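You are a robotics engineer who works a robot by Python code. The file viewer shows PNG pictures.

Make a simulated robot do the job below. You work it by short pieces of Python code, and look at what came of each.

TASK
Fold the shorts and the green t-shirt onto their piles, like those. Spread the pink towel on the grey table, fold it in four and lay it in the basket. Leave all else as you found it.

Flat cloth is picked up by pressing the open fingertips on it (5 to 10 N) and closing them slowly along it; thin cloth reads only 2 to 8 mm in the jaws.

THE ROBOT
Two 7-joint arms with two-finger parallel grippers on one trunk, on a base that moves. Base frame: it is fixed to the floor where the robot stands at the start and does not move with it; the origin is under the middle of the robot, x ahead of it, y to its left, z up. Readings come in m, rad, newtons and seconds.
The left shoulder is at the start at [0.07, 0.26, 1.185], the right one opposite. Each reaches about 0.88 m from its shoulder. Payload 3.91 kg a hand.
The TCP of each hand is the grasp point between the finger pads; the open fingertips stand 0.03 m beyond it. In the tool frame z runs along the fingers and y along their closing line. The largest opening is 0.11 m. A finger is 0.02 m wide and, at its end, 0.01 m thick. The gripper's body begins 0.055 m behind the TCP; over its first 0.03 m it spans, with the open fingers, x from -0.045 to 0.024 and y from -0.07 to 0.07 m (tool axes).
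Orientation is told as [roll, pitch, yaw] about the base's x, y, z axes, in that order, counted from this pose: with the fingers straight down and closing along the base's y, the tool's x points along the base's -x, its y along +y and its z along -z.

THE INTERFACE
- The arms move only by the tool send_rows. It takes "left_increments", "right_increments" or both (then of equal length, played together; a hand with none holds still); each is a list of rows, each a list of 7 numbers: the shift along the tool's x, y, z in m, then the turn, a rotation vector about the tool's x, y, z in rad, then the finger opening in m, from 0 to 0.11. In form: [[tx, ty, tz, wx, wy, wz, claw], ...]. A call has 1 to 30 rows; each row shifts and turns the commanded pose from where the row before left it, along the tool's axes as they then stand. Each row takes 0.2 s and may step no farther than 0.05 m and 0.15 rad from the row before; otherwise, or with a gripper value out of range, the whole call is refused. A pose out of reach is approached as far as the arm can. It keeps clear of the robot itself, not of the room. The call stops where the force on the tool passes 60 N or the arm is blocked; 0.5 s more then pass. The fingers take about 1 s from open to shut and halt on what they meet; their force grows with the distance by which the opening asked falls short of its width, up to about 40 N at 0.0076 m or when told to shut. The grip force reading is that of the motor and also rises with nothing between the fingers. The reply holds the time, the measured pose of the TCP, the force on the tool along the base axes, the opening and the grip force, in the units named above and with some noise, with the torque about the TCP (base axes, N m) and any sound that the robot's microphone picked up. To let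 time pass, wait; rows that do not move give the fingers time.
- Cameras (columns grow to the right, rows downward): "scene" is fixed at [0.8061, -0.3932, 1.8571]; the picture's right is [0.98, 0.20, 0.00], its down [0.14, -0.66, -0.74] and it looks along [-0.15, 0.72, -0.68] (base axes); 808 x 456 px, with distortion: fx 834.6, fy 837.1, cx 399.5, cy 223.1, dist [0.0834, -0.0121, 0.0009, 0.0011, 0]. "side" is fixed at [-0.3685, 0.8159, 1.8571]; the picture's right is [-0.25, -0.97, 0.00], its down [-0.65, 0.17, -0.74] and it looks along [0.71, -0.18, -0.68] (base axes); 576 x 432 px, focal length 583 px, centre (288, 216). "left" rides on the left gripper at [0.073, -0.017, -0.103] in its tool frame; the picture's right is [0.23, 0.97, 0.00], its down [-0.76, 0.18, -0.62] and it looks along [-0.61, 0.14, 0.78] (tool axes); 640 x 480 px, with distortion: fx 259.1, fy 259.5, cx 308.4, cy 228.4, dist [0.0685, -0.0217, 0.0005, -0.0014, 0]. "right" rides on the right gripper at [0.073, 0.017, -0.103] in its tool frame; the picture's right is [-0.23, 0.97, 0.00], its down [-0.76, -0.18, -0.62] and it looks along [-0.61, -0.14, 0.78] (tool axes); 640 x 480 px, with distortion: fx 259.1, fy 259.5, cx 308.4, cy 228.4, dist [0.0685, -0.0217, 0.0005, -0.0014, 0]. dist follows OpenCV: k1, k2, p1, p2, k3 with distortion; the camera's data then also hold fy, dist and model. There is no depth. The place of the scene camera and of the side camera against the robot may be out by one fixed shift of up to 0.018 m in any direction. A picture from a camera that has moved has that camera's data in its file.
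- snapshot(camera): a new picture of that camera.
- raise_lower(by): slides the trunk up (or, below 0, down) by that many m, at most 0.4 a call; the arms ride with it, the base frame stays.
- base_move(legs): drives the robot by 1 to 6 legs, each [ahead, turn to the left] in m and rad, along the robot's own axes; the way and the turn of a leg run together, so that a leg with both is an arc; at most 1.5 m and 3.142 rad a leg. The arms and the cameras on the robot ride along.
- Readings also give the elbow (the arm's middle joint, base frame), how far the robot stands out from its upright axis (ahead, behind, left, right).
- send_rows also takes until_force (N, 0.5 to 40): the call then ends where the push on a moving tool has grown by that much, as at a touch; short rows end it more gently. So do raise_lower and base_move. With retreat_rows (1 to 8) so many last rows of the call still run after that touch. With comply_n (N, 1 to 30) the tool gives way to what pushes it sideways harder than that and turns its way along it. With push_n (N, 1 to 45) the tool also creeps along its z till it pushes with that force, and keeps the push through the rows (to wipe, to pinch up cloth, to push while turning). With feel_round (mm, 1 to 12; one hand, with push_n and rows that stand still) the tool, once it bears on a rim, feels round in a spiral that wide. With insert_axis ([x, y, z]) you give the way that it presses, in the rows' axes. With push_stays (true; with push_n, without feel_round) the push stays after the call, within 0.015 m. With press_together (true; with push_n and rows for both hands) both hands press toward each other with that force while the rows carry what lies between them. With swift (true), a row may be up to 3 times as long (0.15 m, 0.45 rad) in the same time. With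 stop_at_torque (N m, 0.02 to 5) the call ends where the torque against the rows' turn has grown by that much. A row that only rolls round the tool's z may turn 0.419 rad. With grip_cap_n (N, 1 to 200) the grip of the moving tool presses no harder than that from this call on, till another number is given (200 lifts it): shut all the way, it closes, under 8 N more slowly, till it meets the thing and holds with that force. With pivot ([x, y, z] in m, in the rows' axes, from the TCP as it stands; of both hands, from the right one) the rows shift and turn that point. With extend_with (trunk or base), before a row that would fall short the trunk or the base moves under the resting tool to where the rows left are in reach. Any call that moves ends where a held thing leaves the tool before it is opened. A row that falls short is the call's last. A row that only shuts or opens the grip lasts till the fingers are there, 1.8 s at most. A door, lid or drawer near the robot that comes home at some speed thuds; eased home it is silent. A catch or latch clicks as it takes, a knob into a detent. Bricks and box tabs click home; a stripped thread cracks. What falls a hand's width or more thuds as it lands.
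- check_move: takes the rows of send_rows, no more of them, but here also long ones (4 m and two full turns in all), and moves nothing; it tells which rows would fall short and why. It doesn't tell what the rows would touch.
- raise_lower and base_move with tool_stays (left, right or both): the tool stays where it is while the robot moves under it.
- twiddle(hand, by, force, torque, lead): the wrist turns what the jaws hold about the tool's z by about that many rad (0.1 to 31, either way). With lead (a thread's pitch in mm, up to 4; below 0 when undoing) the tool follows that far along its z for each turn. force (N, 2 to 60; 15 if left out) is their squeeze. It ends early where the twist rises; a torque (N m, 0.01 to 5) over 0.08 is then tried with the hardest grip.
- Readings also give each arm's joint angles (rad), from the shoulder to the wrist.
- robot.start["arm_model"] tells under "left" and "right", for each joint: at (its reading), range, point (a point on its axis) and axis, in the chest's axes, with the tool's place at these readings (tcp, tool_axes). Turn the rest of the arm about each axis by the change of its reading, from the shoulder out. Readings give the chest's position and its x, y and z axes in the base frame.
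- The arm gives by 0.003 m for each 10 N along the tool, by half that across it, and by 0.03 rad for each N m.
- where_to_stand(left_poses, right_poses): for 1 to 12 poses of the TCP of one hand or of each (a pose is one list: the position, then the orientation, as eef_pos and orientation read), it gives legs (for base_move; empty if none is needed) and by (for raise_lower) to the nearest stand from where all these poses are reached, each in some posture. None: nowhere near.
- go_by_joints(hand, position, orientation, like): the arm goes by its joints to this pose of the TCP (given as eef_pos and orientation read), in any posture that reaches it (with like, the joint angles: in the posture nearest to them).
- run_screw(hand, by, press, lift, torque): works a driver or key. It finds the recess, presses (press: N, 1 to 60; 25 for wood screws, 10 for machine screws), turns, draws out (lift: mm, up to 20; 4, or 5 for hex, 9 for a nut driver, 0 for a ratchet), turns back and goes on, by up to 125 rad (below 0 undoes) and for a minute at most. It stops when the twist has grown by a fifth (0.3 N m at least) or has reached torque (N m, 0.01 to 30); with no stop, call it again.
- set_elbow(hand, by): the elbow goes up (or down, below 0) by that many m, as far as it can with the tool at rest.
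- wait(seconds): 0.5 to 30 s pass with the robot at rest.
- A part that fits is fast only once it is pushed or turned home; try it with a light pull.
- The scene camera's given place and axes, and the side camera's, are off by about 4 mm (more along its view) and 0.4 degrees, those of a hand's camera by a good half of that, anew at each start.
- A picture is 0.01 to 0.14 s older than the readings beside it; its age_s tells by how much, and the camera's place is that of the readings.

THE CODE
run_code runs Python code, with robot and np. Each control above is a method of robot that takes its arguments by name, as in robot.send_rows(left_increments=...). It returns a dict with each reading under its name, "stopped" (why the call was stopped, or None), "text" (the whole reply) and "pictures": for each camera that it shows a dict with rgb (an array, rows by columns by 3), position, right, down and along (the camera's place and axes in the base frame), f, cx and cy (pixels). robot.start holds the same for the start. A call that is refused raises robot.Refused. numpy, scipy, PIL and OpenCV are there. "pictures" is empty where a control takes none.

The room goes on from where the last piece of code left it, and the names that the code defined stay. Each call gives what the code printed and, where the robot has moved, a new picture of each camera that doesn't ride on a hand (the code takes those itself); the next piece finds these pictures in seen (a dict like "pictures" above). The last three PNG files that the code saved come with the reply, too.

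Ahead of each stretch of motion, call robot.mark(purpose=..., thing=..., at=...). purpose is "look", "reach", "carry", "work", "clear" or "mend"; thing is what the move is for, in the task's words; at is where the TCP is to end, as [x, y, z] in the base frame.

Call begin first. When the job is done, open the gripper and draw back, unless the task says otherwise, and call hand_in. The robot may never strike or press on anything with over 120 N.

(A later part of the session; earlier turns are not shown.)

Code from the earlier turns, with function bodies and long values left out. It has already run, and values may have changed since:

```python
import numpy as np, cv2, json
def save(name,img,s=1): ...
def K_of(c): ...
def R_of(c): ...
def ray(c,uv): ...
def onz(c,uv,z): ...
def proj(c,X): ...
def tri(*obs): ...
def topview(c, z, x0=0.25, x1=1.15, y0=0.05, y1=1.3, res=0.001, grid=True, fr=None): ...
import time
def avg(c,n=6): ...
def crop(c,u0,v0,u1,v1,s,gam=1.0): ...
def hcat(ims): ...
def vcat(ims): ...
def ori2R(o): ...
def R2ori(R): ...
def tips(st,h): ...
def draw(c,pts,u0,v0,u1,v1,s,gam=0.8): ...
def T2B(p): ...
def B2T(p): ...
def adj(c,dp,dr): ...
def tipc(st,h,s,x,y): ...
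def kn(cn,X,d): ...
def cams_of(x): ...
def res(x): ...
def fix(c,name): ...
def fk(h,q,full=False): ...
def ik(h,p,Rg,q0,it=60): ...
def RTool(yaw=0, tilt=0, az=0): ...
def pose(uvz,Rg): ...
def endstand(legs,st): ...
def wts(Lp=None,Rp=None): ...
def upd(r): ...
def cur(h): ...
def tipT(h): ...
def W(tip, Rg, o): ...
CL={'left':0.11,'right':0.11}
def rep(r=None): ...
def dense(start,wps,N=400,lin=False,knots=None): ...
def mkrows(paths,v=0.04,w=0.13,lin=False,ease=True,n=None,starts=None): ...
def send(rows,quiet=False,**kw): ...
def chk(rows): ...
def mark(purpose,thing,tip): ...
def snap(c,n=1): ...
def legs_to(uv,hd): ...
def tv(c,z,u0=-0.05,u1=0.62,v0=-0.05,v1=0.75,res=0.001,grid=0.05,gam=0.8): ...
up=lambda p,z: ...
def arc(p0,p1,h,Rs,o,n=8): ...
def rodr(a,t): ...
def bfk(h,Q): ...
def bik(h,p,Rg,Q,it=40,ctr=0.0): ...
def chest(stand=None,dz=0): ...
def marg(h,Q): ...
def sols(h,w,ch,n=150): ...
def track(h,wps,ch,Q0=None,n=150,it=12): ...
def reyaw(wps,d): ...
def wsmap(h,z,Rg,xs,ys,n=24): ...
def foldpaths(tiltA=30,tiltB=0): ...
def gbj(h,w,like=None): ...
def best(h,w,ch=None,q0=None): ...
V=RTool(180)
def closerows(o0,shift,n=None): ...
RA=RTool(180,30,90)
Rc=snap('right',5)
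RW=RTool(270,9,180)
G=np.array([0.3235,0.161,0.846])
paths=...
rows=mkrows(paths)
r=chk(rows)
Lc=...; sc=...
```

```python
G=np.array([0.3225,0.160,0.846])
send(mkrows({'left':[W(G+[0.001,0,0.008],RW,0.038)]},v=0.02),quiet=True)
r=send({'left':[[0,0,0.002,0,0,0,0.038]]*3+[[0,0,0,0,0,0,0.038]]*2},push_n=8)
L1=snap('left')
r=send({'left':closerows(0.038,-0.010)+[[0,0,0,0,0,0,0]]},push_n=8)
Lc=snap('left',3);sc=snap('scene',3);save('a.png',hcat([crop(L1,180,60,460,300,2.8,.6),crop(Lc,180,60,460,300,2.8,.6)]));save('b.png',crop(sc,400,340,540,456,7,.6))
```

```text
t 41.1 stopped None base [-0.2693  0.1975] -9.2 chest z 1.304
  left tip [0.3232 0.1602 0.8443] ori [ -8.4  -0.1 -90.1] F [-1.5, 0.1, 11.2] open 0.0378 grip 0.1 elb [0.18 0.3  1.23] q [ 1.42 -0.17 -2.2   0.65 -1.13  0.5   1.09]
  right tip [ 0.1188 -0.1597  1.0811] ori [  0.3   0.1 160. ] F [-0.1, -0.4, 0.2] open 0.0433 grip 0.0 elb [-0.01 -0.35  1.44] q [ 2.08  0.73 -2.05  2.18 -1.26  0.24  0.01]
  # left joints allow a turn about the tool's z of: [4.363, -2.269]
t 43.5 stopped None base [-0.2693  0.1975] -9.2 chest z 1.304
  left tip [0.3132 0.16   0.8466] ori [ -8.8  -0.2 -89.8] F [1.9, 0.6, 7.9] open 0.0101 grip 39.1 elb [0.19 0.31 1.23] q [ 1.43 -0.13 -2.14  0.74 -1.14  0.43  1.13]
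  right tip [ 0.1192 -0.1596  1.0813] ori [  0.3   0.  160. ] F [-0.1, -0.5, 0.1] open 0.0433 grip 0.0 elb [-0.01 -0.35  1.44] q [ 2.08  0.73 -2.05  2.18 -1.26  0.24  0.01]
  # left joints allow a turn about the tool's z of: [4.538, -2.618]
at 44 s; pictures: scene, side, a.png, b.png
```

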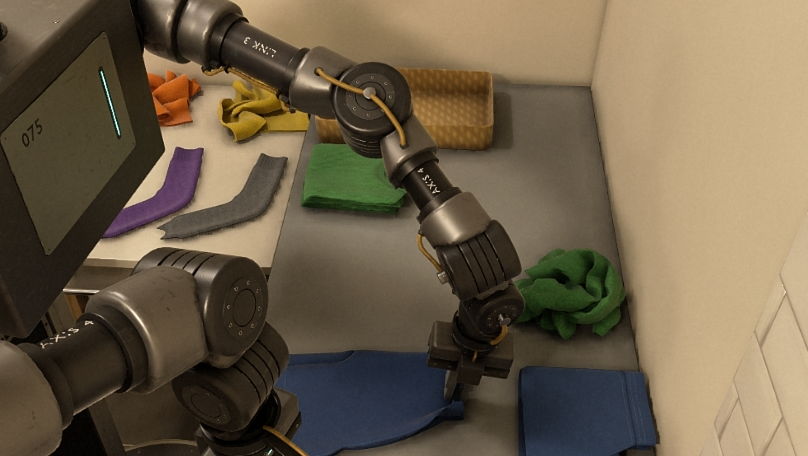

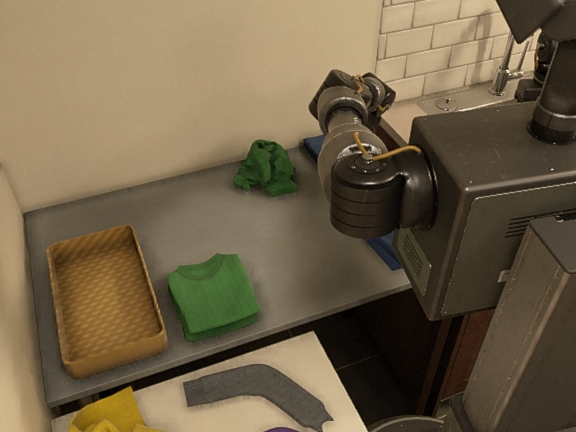

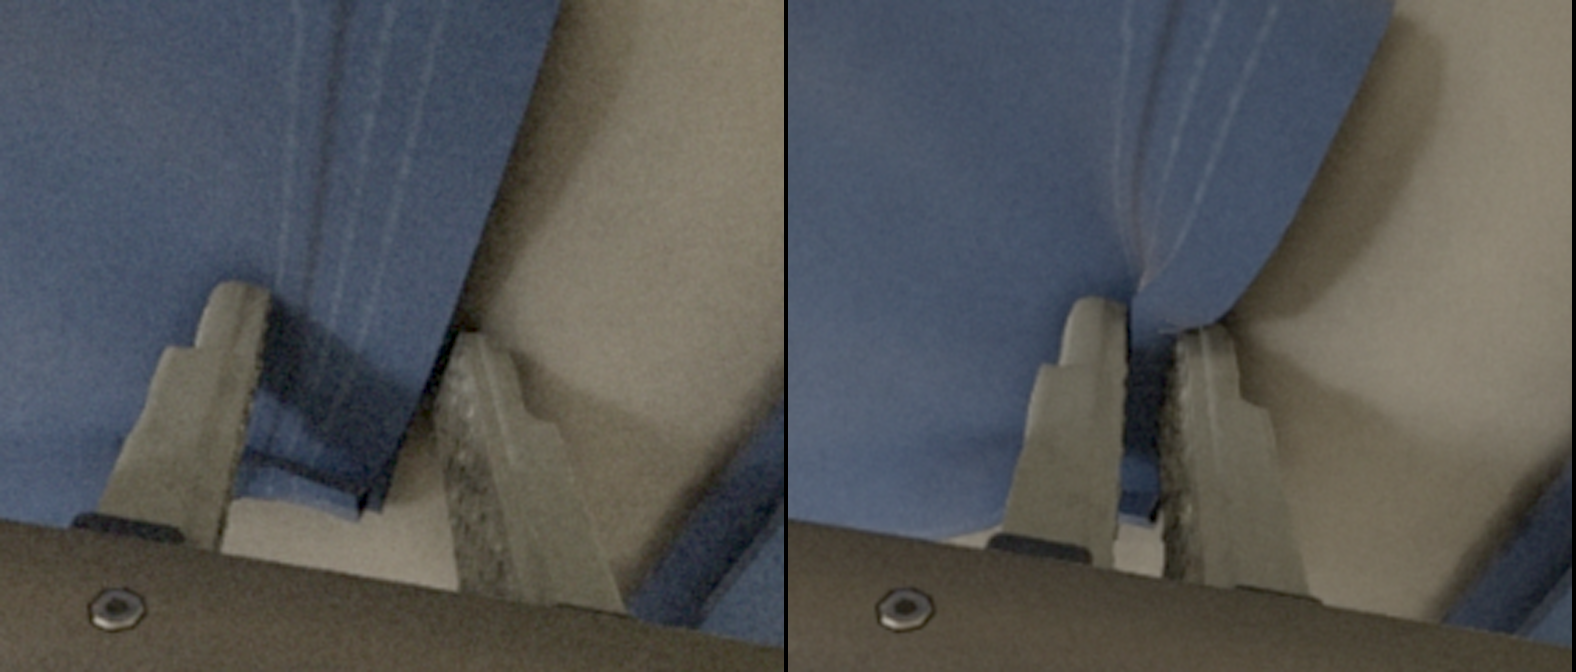

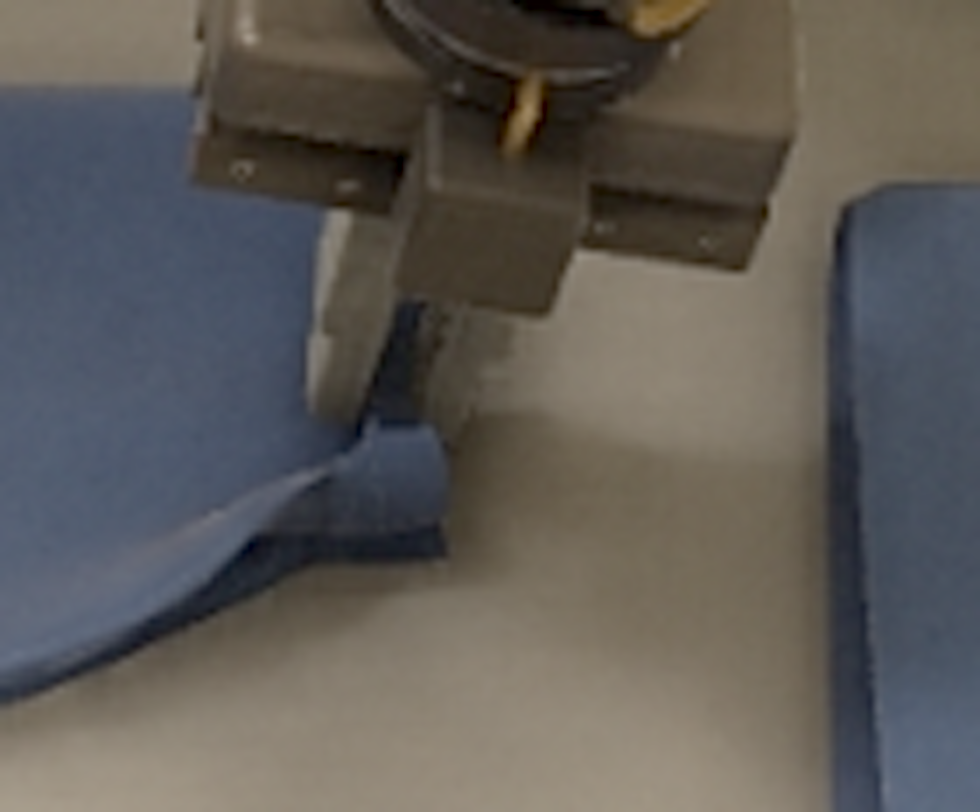

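```python
mark('carry','shorts',(0.30,0.155,0.99))
send(mkrows({'left':[W((0.308,0.16,0.89),RTool(270,5,180),0),W((0.30,0.155,0.99),RTool(270,10,0),0)]},v=0.025))
Lc=snap('left',3);sc=snap('scene',3);save('a.png',hcat([crop(Lc,100,0,520,330,2,.6),crop(sc,300,270,540,456,3.5,.6)]))
```

```text
t 45.6 stopped None base [-0.2693  0.1975] -9.2 chest z 1.304
  left tip [0.3001 0.1548 0.9869] ori [  9.8   0.1 -90.3] F [-0.1, -0.1, -0.5] open 0.0097 grip 37.8 elb [0.21 0.37 1.36] q [ 1.74  0.05 -1.95  1.5  -1.22  0.02  1.61]
  right tip [ 0.1201 -0.1595  1.0814] ori [  0.3   0.  160. ] F [0.0, 0.3, -0.1] open 0.0433 grip 0.2 elb [-0.01 -0.35  1.44] q [ 2.08  0.73 -2.05  2.18 -1.26  0.24  0.01]
  # left joints allow a turn about the tool's z of: [4.887, -1.396]
at 46 s; pictures: scene, side, a.png
```

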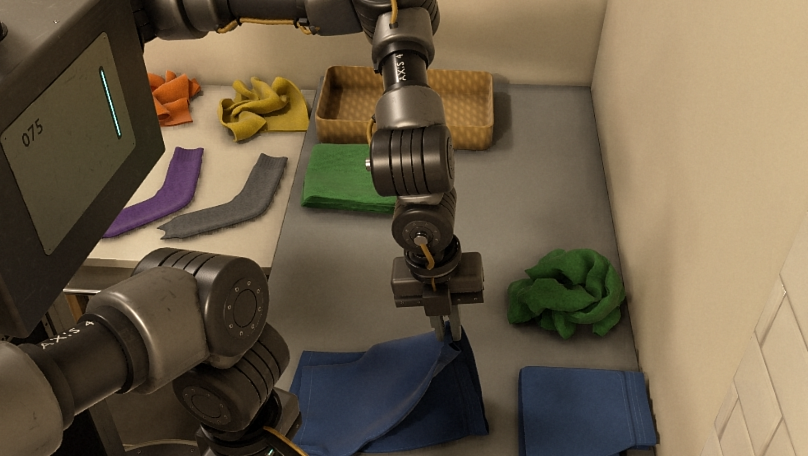

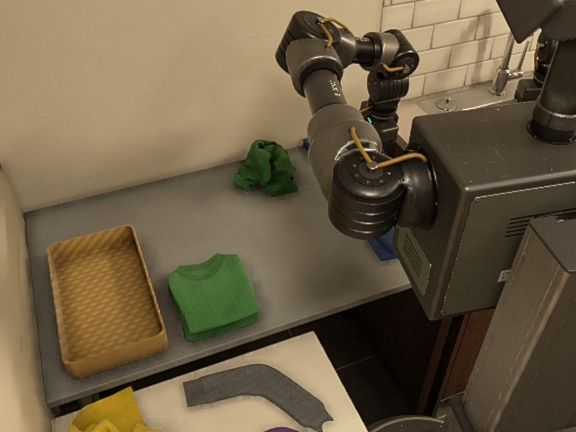

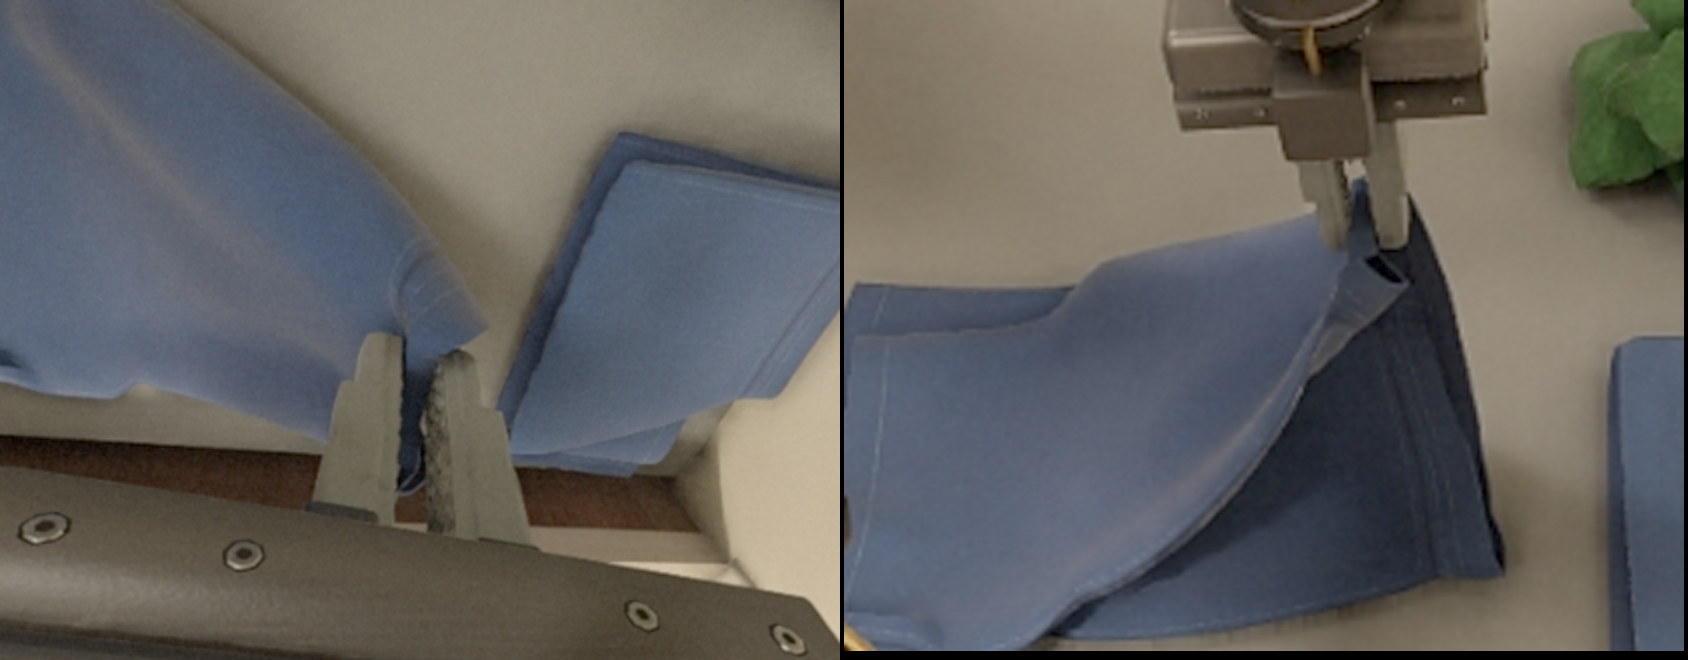

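```python
save('a.png',hcat([tv(sc,0.845,0.0,0.45,0.0,0.40,res=.0006,gam=.55),tv(Lc,0.845,0.0,0.45,0.0,0.40,res=.0006,gam=.55)]))
```

```text
at 46 s; pictures: a.png
```

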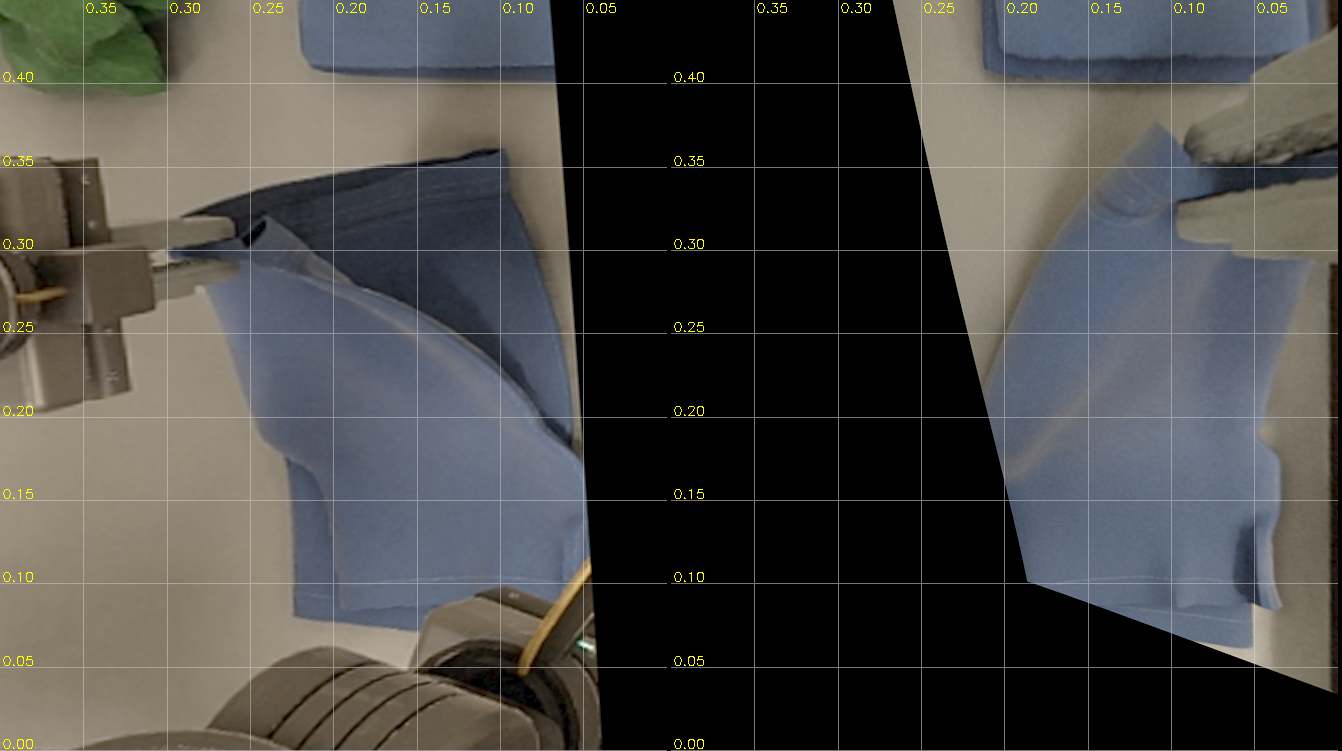

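```python
mark('mend','shorts',(0.352,0.150,0.852))
V2=RTool(270)
send(mkrows({'left':[W((0.333,0.152,0.925),RTool(270,4,0),0),W((0.352,0.150,0.854),RTool(270,8,180),0)]},v=0.025))
L1=snap('left',2)
send(mkrows({'left':[W((0.360,0.150,0.856),RTool(270,8,180),0.026),W((0.372,0.150,0.875),RTool(270,8,180),0.04),W((0.345,0.15,0.915),RTool(268,4,180),0.06),W((0.26,0.15,0.93),RTool(266),0.075)]},v=0.025))
Lc=snap('left',3);sc=snap('scene',3);save('a.png',hcat([crop(L1,100,0,520,330,2,.6),crop(Lc,100,0,520,330,2,.6)]))
save('b.png',hcat([tv(sc,0.85,0.0,0.45,0.0,0.35,res=.0006,gam=.55),tv(Lc,0.85,0.0,0.45,0.0,0.35,res=.0006,gam=.55)]))
```

```text
t 48.2 stopped None base [-0.2693  0.1975] -9.2 chest z 1.3039
  left tip [0.3512 0.1503 0.8538] ori [ -7.8   0.2 -90.1] F [-0.3, 0.4, 0.4] open 0.0094 grip 37.1 elb [0.17 0.26 1.22] q [ 1.42 -0.29 -2.56  0.47 -0.94  0.84  1.22]
  right tip [ 0.1198 -0.1596  1.0812] ori [  0.3   0.  160. ] F [0.0, 0.3, 0.0] open 0.0433 grip 0.1 elb [-0.01 -0.35  1.44] q [ 2.08  0.73 -2.05  2.18 -1.26  0.24  0.01]
  # left joints allow a turn about the tool's z of: [4.014, -1.92]
t 48.9 stopped None base [-0.2693  0.1975] -9.2 chest z 1.3039
  left tip [0.3512 0.1495 0.8537] ori [ -7.8   0.2 -90.1] F [-0.1, 0.0, 0.3] open 0.0129 grip 1.0 elb [0.16 0.26 1.22] q [ 1.42 -0.3  -2.57  0.46 -0.93  0.84  1.22]
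  right tip [ 0.1197 -0.16    1.081 ] ori [  0.3   0.  160. ] F [-0.1, 0.2, 0.2] open 0.0433 grip 0.0 elb [-0.01 -0.35  1.44] q [ 2.08  0.73 -2.05  2.18 -1.26  0.24  0.01]
  # left hand out of reach, approached as far as the arm can: row 1 (row 1: joint 3 at its end (1 is at the shoulder); short by 0.005 m and 0.0 rad)
  # left joints allow a turn about the tool's z of: [4.189, -1.92]
at 49 s; pictures: scene, side, a.png, b.png
```

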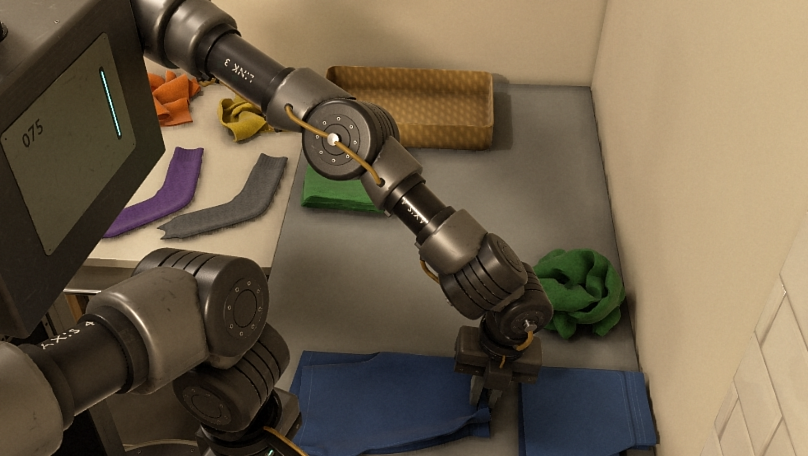

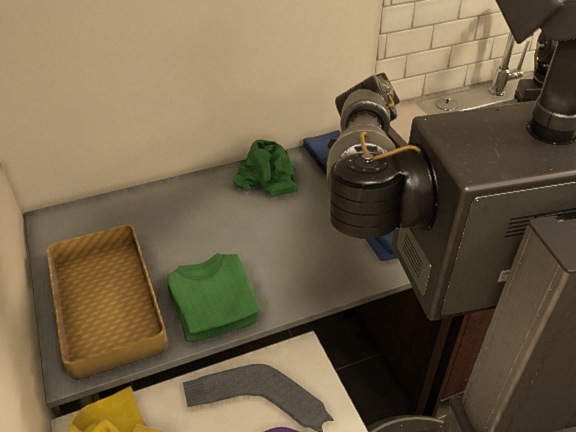

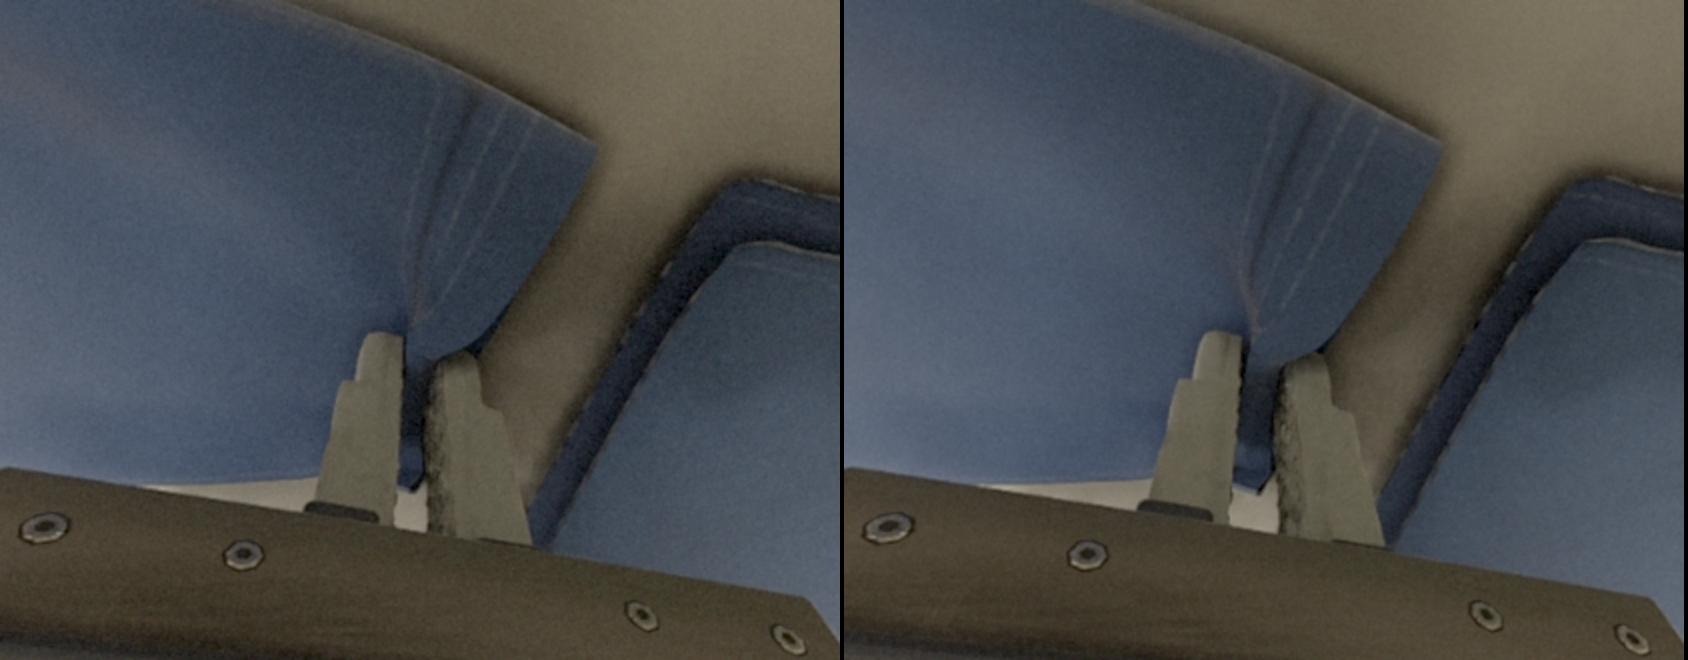

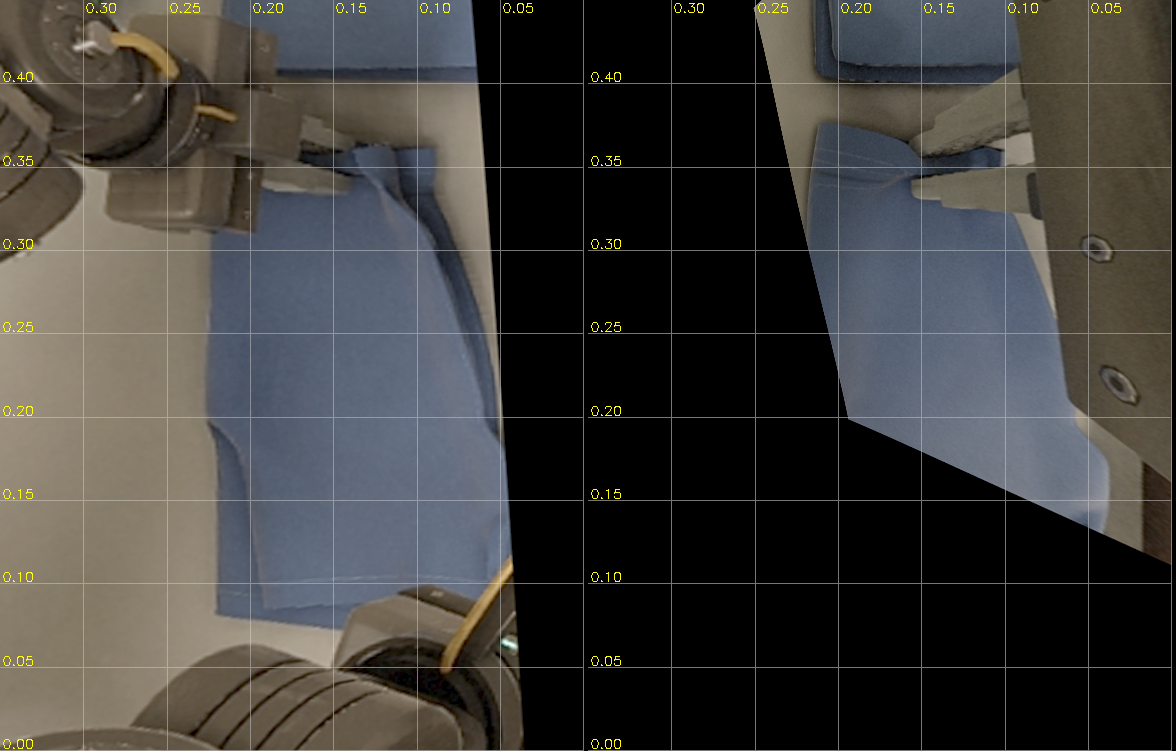

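```python
def go(paths,force=False,kw={},**mk):
    rows=mkrows(paths,**mk);r=chk(rows)
    if 'every row' in r['text'] or force: return send(rows,**kw)
    print('NOT SENT');return None
CL['left']=0.013
mark('clear','shorts',(0.225,0.145,0.90))
go({'left':[W((0.358,0.150,0.857),RTool(270,0,0),0.028),W((0.370,0.150,0.876),RTool(270,8,0),0.04),W((0.335,0.15,0.91),RTool(269,5,0),0.06),W((0.225,0.145,0.90),RTool(267),0.08)]},v=0.028)
Lc=snap('left',3);sc=snap('scene',3)
save('b.png',hcat([tv(sc,0.85,0.0,0.45,0.0,0.35,res=.0006,gam=.55),tv(Lc,0.85,0.0,0.45,0.0,0.35,res=.0006,gam=.55)]))
```

```text
check(9 rows,/1): every row is in reach
t 51.2 stopped None base [-0.2693  0.1975] -9.2 chest z 1.3014
  left tip [0.2251 0.1454 0.9009] ori [  0.   -0.3 -92.8] F [-0.1, -0.1, 0.0] open 0.0784 grip 0.2 elb [0.21 0.36 1.28] q [ 1.56  0.03 -1.95  1.53 -1.18  0.    1.61]
  right tip [ 0.1198 -0.1601  1.0811] ori [  0.2   0.  160. ] F [-0.3, 0.1, 0.4] open 0.0433 grip 0.2 elb [-0.01 -0.35  1.44] q [ 2.09  0.73 -2.05  2.18 -1.26  0.24  0.01]
  # left joints allow a turn about the tool's z of: [4.887, -1.396]
at 51 s; pictures: scene, side, b.png
```

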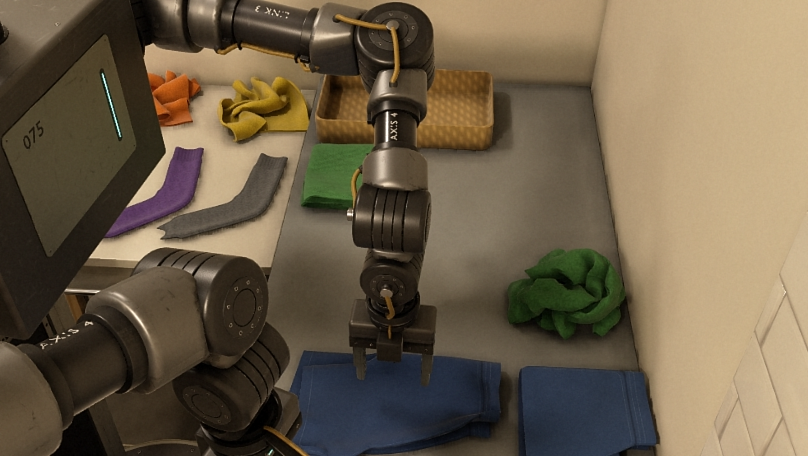

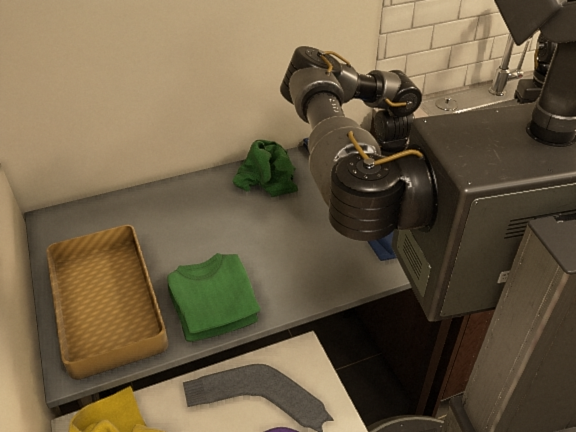

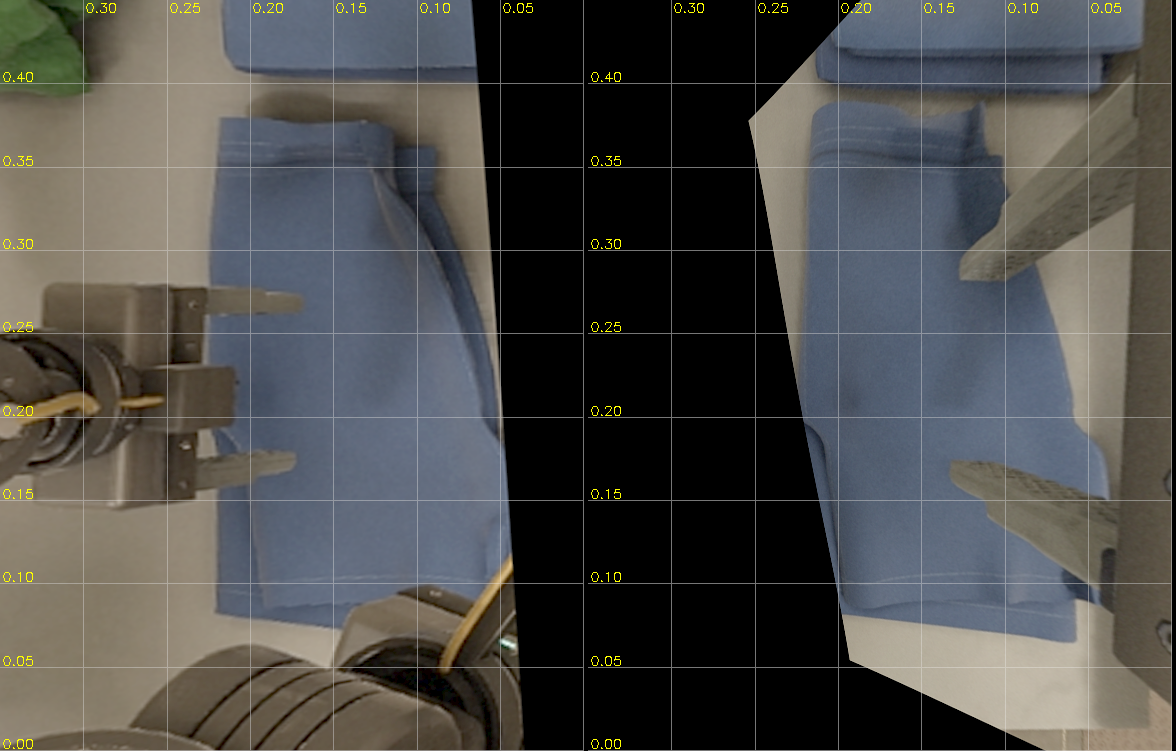

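```python
def press(hs,n=8,k=3,quiet=False):
    return send({h:[[0,0,0.002,0,0,0,CL[h]]]*k+[[0,0,0,0,0,0,CL[h]]]*3 for h in hs},push_n=n,quiet=quiet)
mark('reach','shorts',(0.215,0.142,0.848))
go({'left':[W((0.215,0.142,0.856),RTool(267),0.08)]},v=0.02)
press(['left'],8,2)
L1=snap('left',2)
send({'left':closerows(0.08,0,14)+[[0,0,0,0,0,0,0]]},push_n=8)
Lc=snap('left',3);sc=snap('scene',3)
save('a.png',hcat([crop(L1,0,0,640,330,1.3,.6),crop(Lc,0,0,640,330,1.3,.6)]))
save('b.png',crop(sc,270,330,530,456,6,.6))
```

```text
check(4 rows,/1): every row is in reach
t 52.3 stopped None base [-0.2693  0.1975] -9.2 chest z 1.3014
  left tip [0.2146 0.1419 0.8558] ori [ -0.2   0.3 -92.8] F [-0.1, 0.1, 0.3] open 0.0784 grip 0.0 elb [0.21 0.35 1.25] q [ 1.47 -0.   -1.99  1.46 -1.15 -0.05  1.58]
  right tip [ 0.1198 -0.1601  1.081 ] ori [  0.3   0.  160. ] F [-0.2, 0.0, 0.3] open 0.0433 grip 0.1 elb [-0.01 -0.35  1.44] q [ 2.09  0.73 -2.05  2.18 -1.26  0.24  0.01]
  # left joints allow a turn about the tool's z of: [4.887, -1.571]
t 53.5 stopped None base [-0.2693  0.1975] -9.2 chest z 1.3015
  left tip [0.2152 0.1417 0.8445] ori [  0.    0.3 -92.9] F [-0.8, 0.9, 7.9] open 0.0784 grip 0.0 elb [0.2  0.35 1.24] q [ 1.45 -0.01 -2.    1.43 -1.13 -0.06  1.56]
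  right tip [ 0.1189 -0.1595  1.0815] ori [  0.3   0.1 160. ] F [-0.2, -0.1, 0.1] open 0.0433 grip 0.1 elb [-0.01 -0.35  1.44] q [ 2.09  0.73 -2.05  2.18 -1.26  0.24  0.01]
  # left joints allow a turn about the tool's z of: [4.887, -1.571]
t 64.5 stopped None base [-0.2693  0.1975] -9.2 chest z 1.3014
  left tip [0.2152 0.1419 0.8448] ori [  0.    0.1 -93.1] F [0.7, 1.2, 7.9] open 0.0078 grip 18.8 elb [0.2  0.35 1.24] q [ 1.45 -0.   -2.    1.44 -1.13 -0.06  1.56]
  right tip [ 0.1193 -0.1596  1.0814] ori [  0.3   0.1 160. ] F [0.0, 0.2, 0.1] open 0.0433 grip 0.0 elb [-0.01 -0.35  1.44] q [ 2.09  0.73 -2.05  2.18 -1.26  0.24  0.01]
  # left joints allow a turn about the tool's z of: [4.887, -1.571]
at 65 s; pictures: scene, side, a.png, b.png
```

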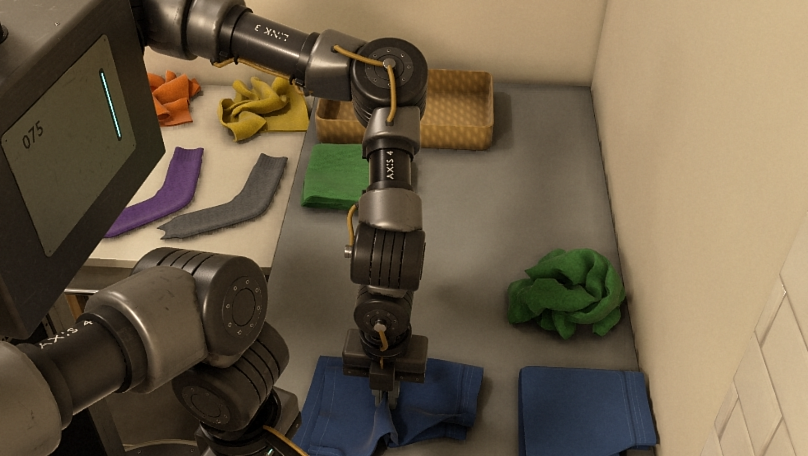

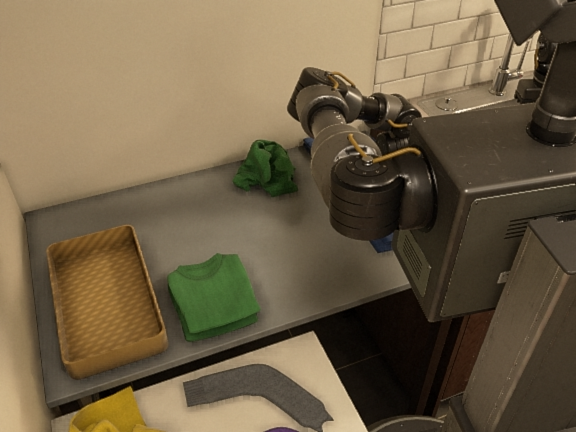

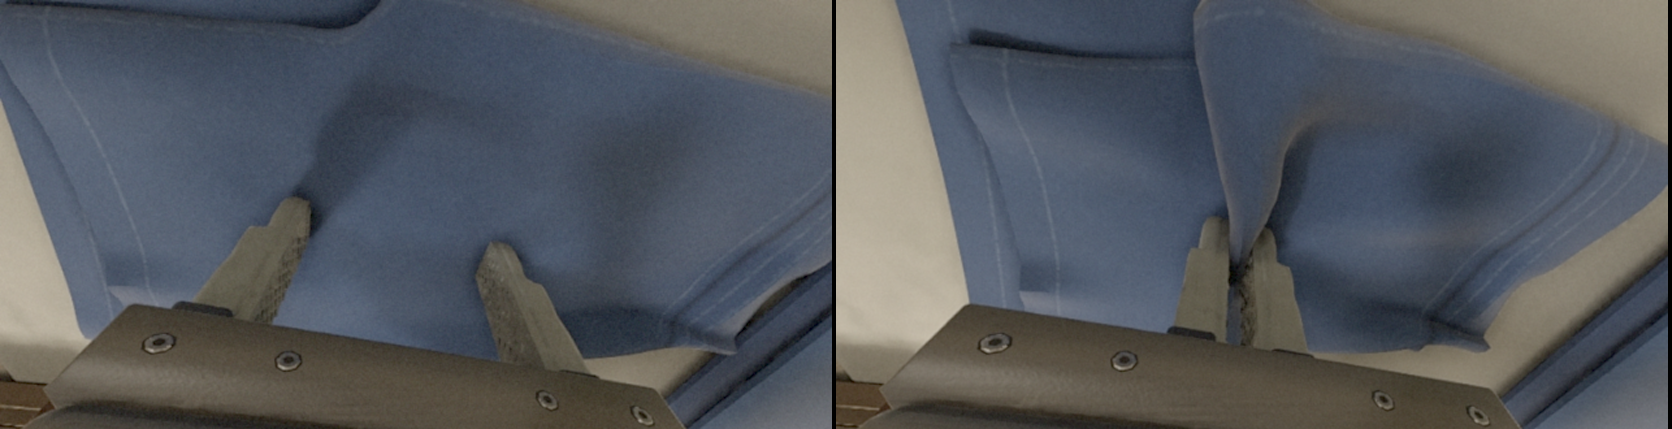

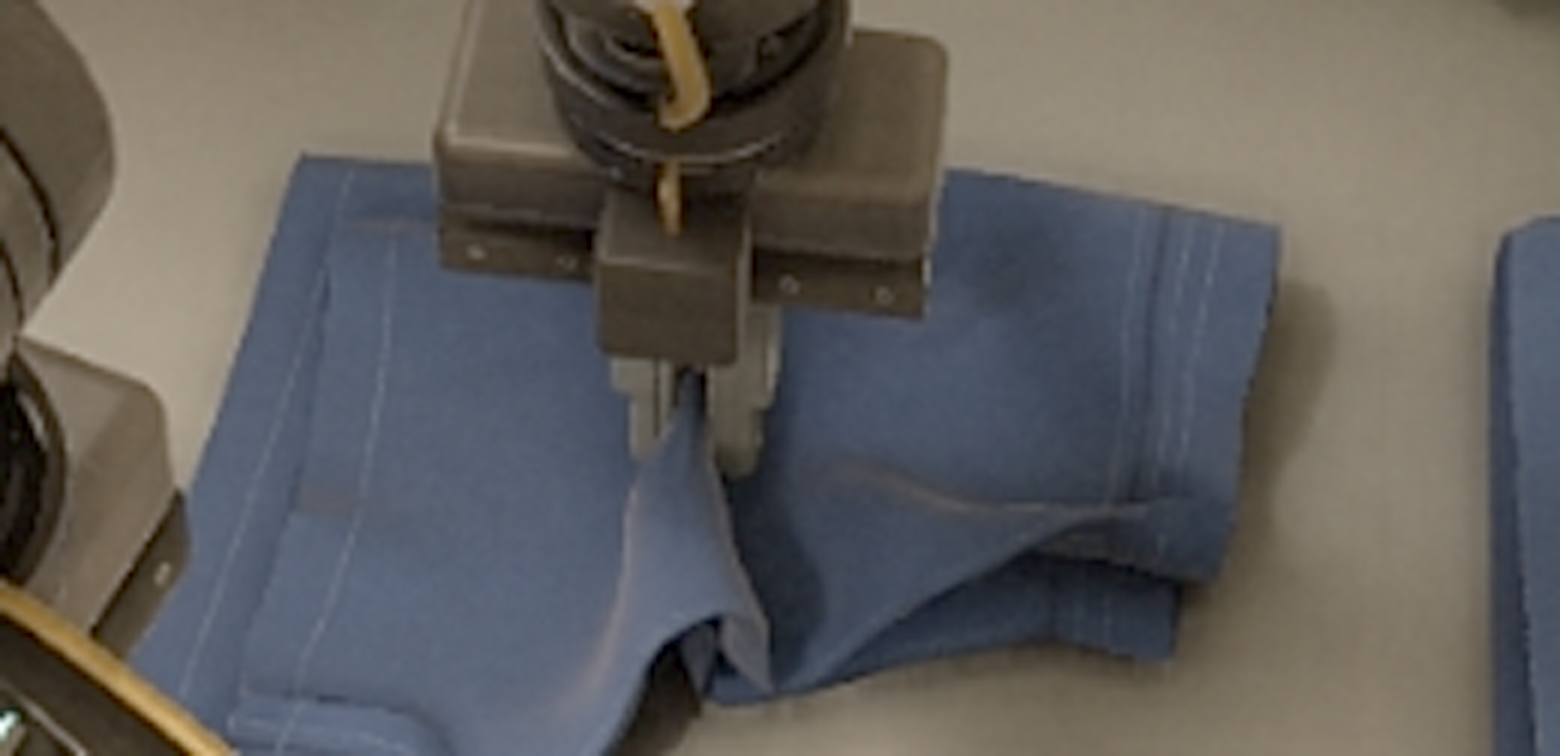

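```python
mark('carry','shorts',(0.24,0.14,1.02))
go({'left':[W((0.217,0.142,0.93),RTool(268),0),W((0.24,0.14,1.02),RTool(270,12,0),0)]},v=0.028)
Lc=snap('left',3);sc=snap('scene',3)
save('a.png',hcat([crop(Lc,100,0,520,330,2,.6),crop(sc,300,250,520,456,3.5,.6)]))
lay=[W((0.42,0.135,1.04),RTool(270,35,0),0),W((0.555,0.135,1.01),RTool(270,45,0),0),W((0.545,0.135,0.96),RTool(270,48,0),0),W((0.447,0.135,0.888),RTool(270,55,0),0)]
chk(mkrows({'left':lay}))
```

```text
check(8 rows,/1): every row is in reach
t 66.6 stopped None base [-0.2693  0.1975] -9.2 chest z 1.3022
  left tip [0.2405 0.1408 1.0165] ori [ 11.6  -0.1 -90.1] F [-0.3, 0.1, -0.5] open 0.0074 grip 17.5 elb [0.2  0.36 1.39] q [ 1.84  0.01 -1.95  1.75 -1.22  0.01  1.88]
  right tip [ 0.12   -0.1594  1.0811] ori [  0.3   0.  160. ] F [0.2, 0.0, 0.0] open 0.0433 grip 0.0 elb [-0.01 -0.35  1.44] q [ 2.09  0.73 -2.05  2.18 -1.26  0.24  0.01]
  # left joints allow a turn about the tool's z of: [5.061, -1.047]
check(14 rows,/1): every row is in reach
at 68 s; pictures: scene, side, a.png
```

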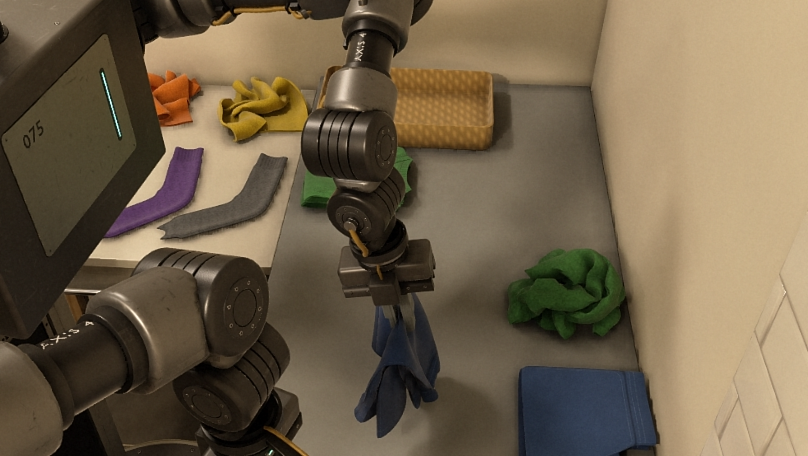

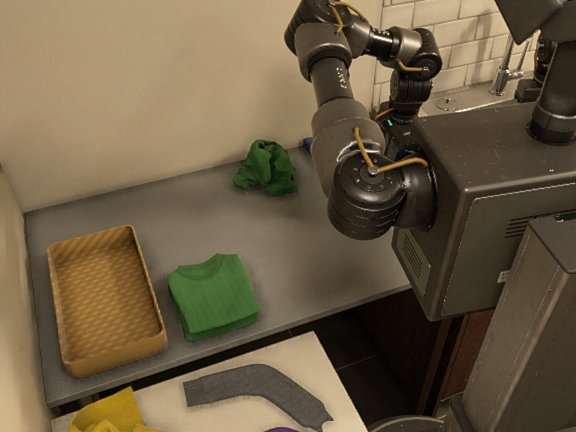

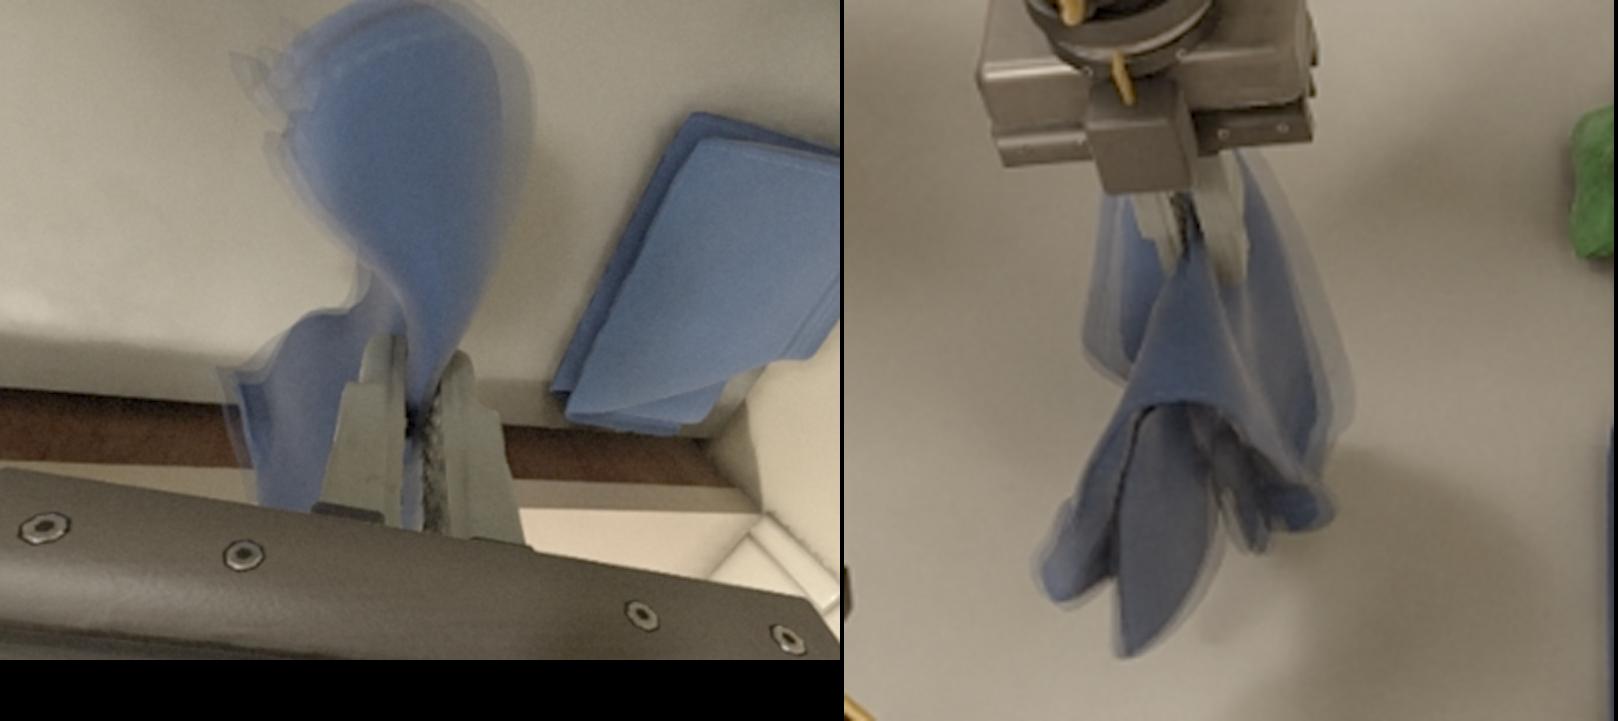

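```python
mark('carry','shorts',(0.447,0.135,0.888))
go({'left':[W((0.42,0.135,1.04),RTool(270,38,0),0),W((0.555,0.133,1.025),RTool(270,55,0),0)]},v=0.035,w=0.1)
time.sleep(1.5)
Lc=snap('left',1);sc=snap('scene',1);si=snap('side',1)
save('a.png',hcat([crop(Lc,100,0,520,330,2,.6),crop(sc,500,270,720,456,3.5,.6)]))
save('b.png',crop(si,280,60,420,200,6,.6))
```

```text
check(10 rows,/1): every row is in reach
t 70.9 stopped None base [-0.2693  0.1975] -9.2 chest z 1.3039
  left tip [0.5548 0.1332 1.0268] ori [ 55.    0.2 -89.7] F [-0.2, 0.4, -0.5] open 0.0074 grip 17.5 elb [0.2  0.32 1.3 ] q [ 1.6  -0.1  -2.14  0.85 -0.79 -0.51  1.17]
  right tip [ 0.1199 -0.1597  1.0811] ori [  0.3   0.  160. ] F [-0.2, -0.4, -0.1] open 0.0433 grip 0.1 elb [-0.01 -0.35  1.44] q [ 2.08  0.73 -2.05  2.18 -1.26  0.24  0.01]
  # left joints allow a turn about the tool's z of: [4.538, -4.712]
at 72 s; pictures: scene, side, a.png, b.png
```

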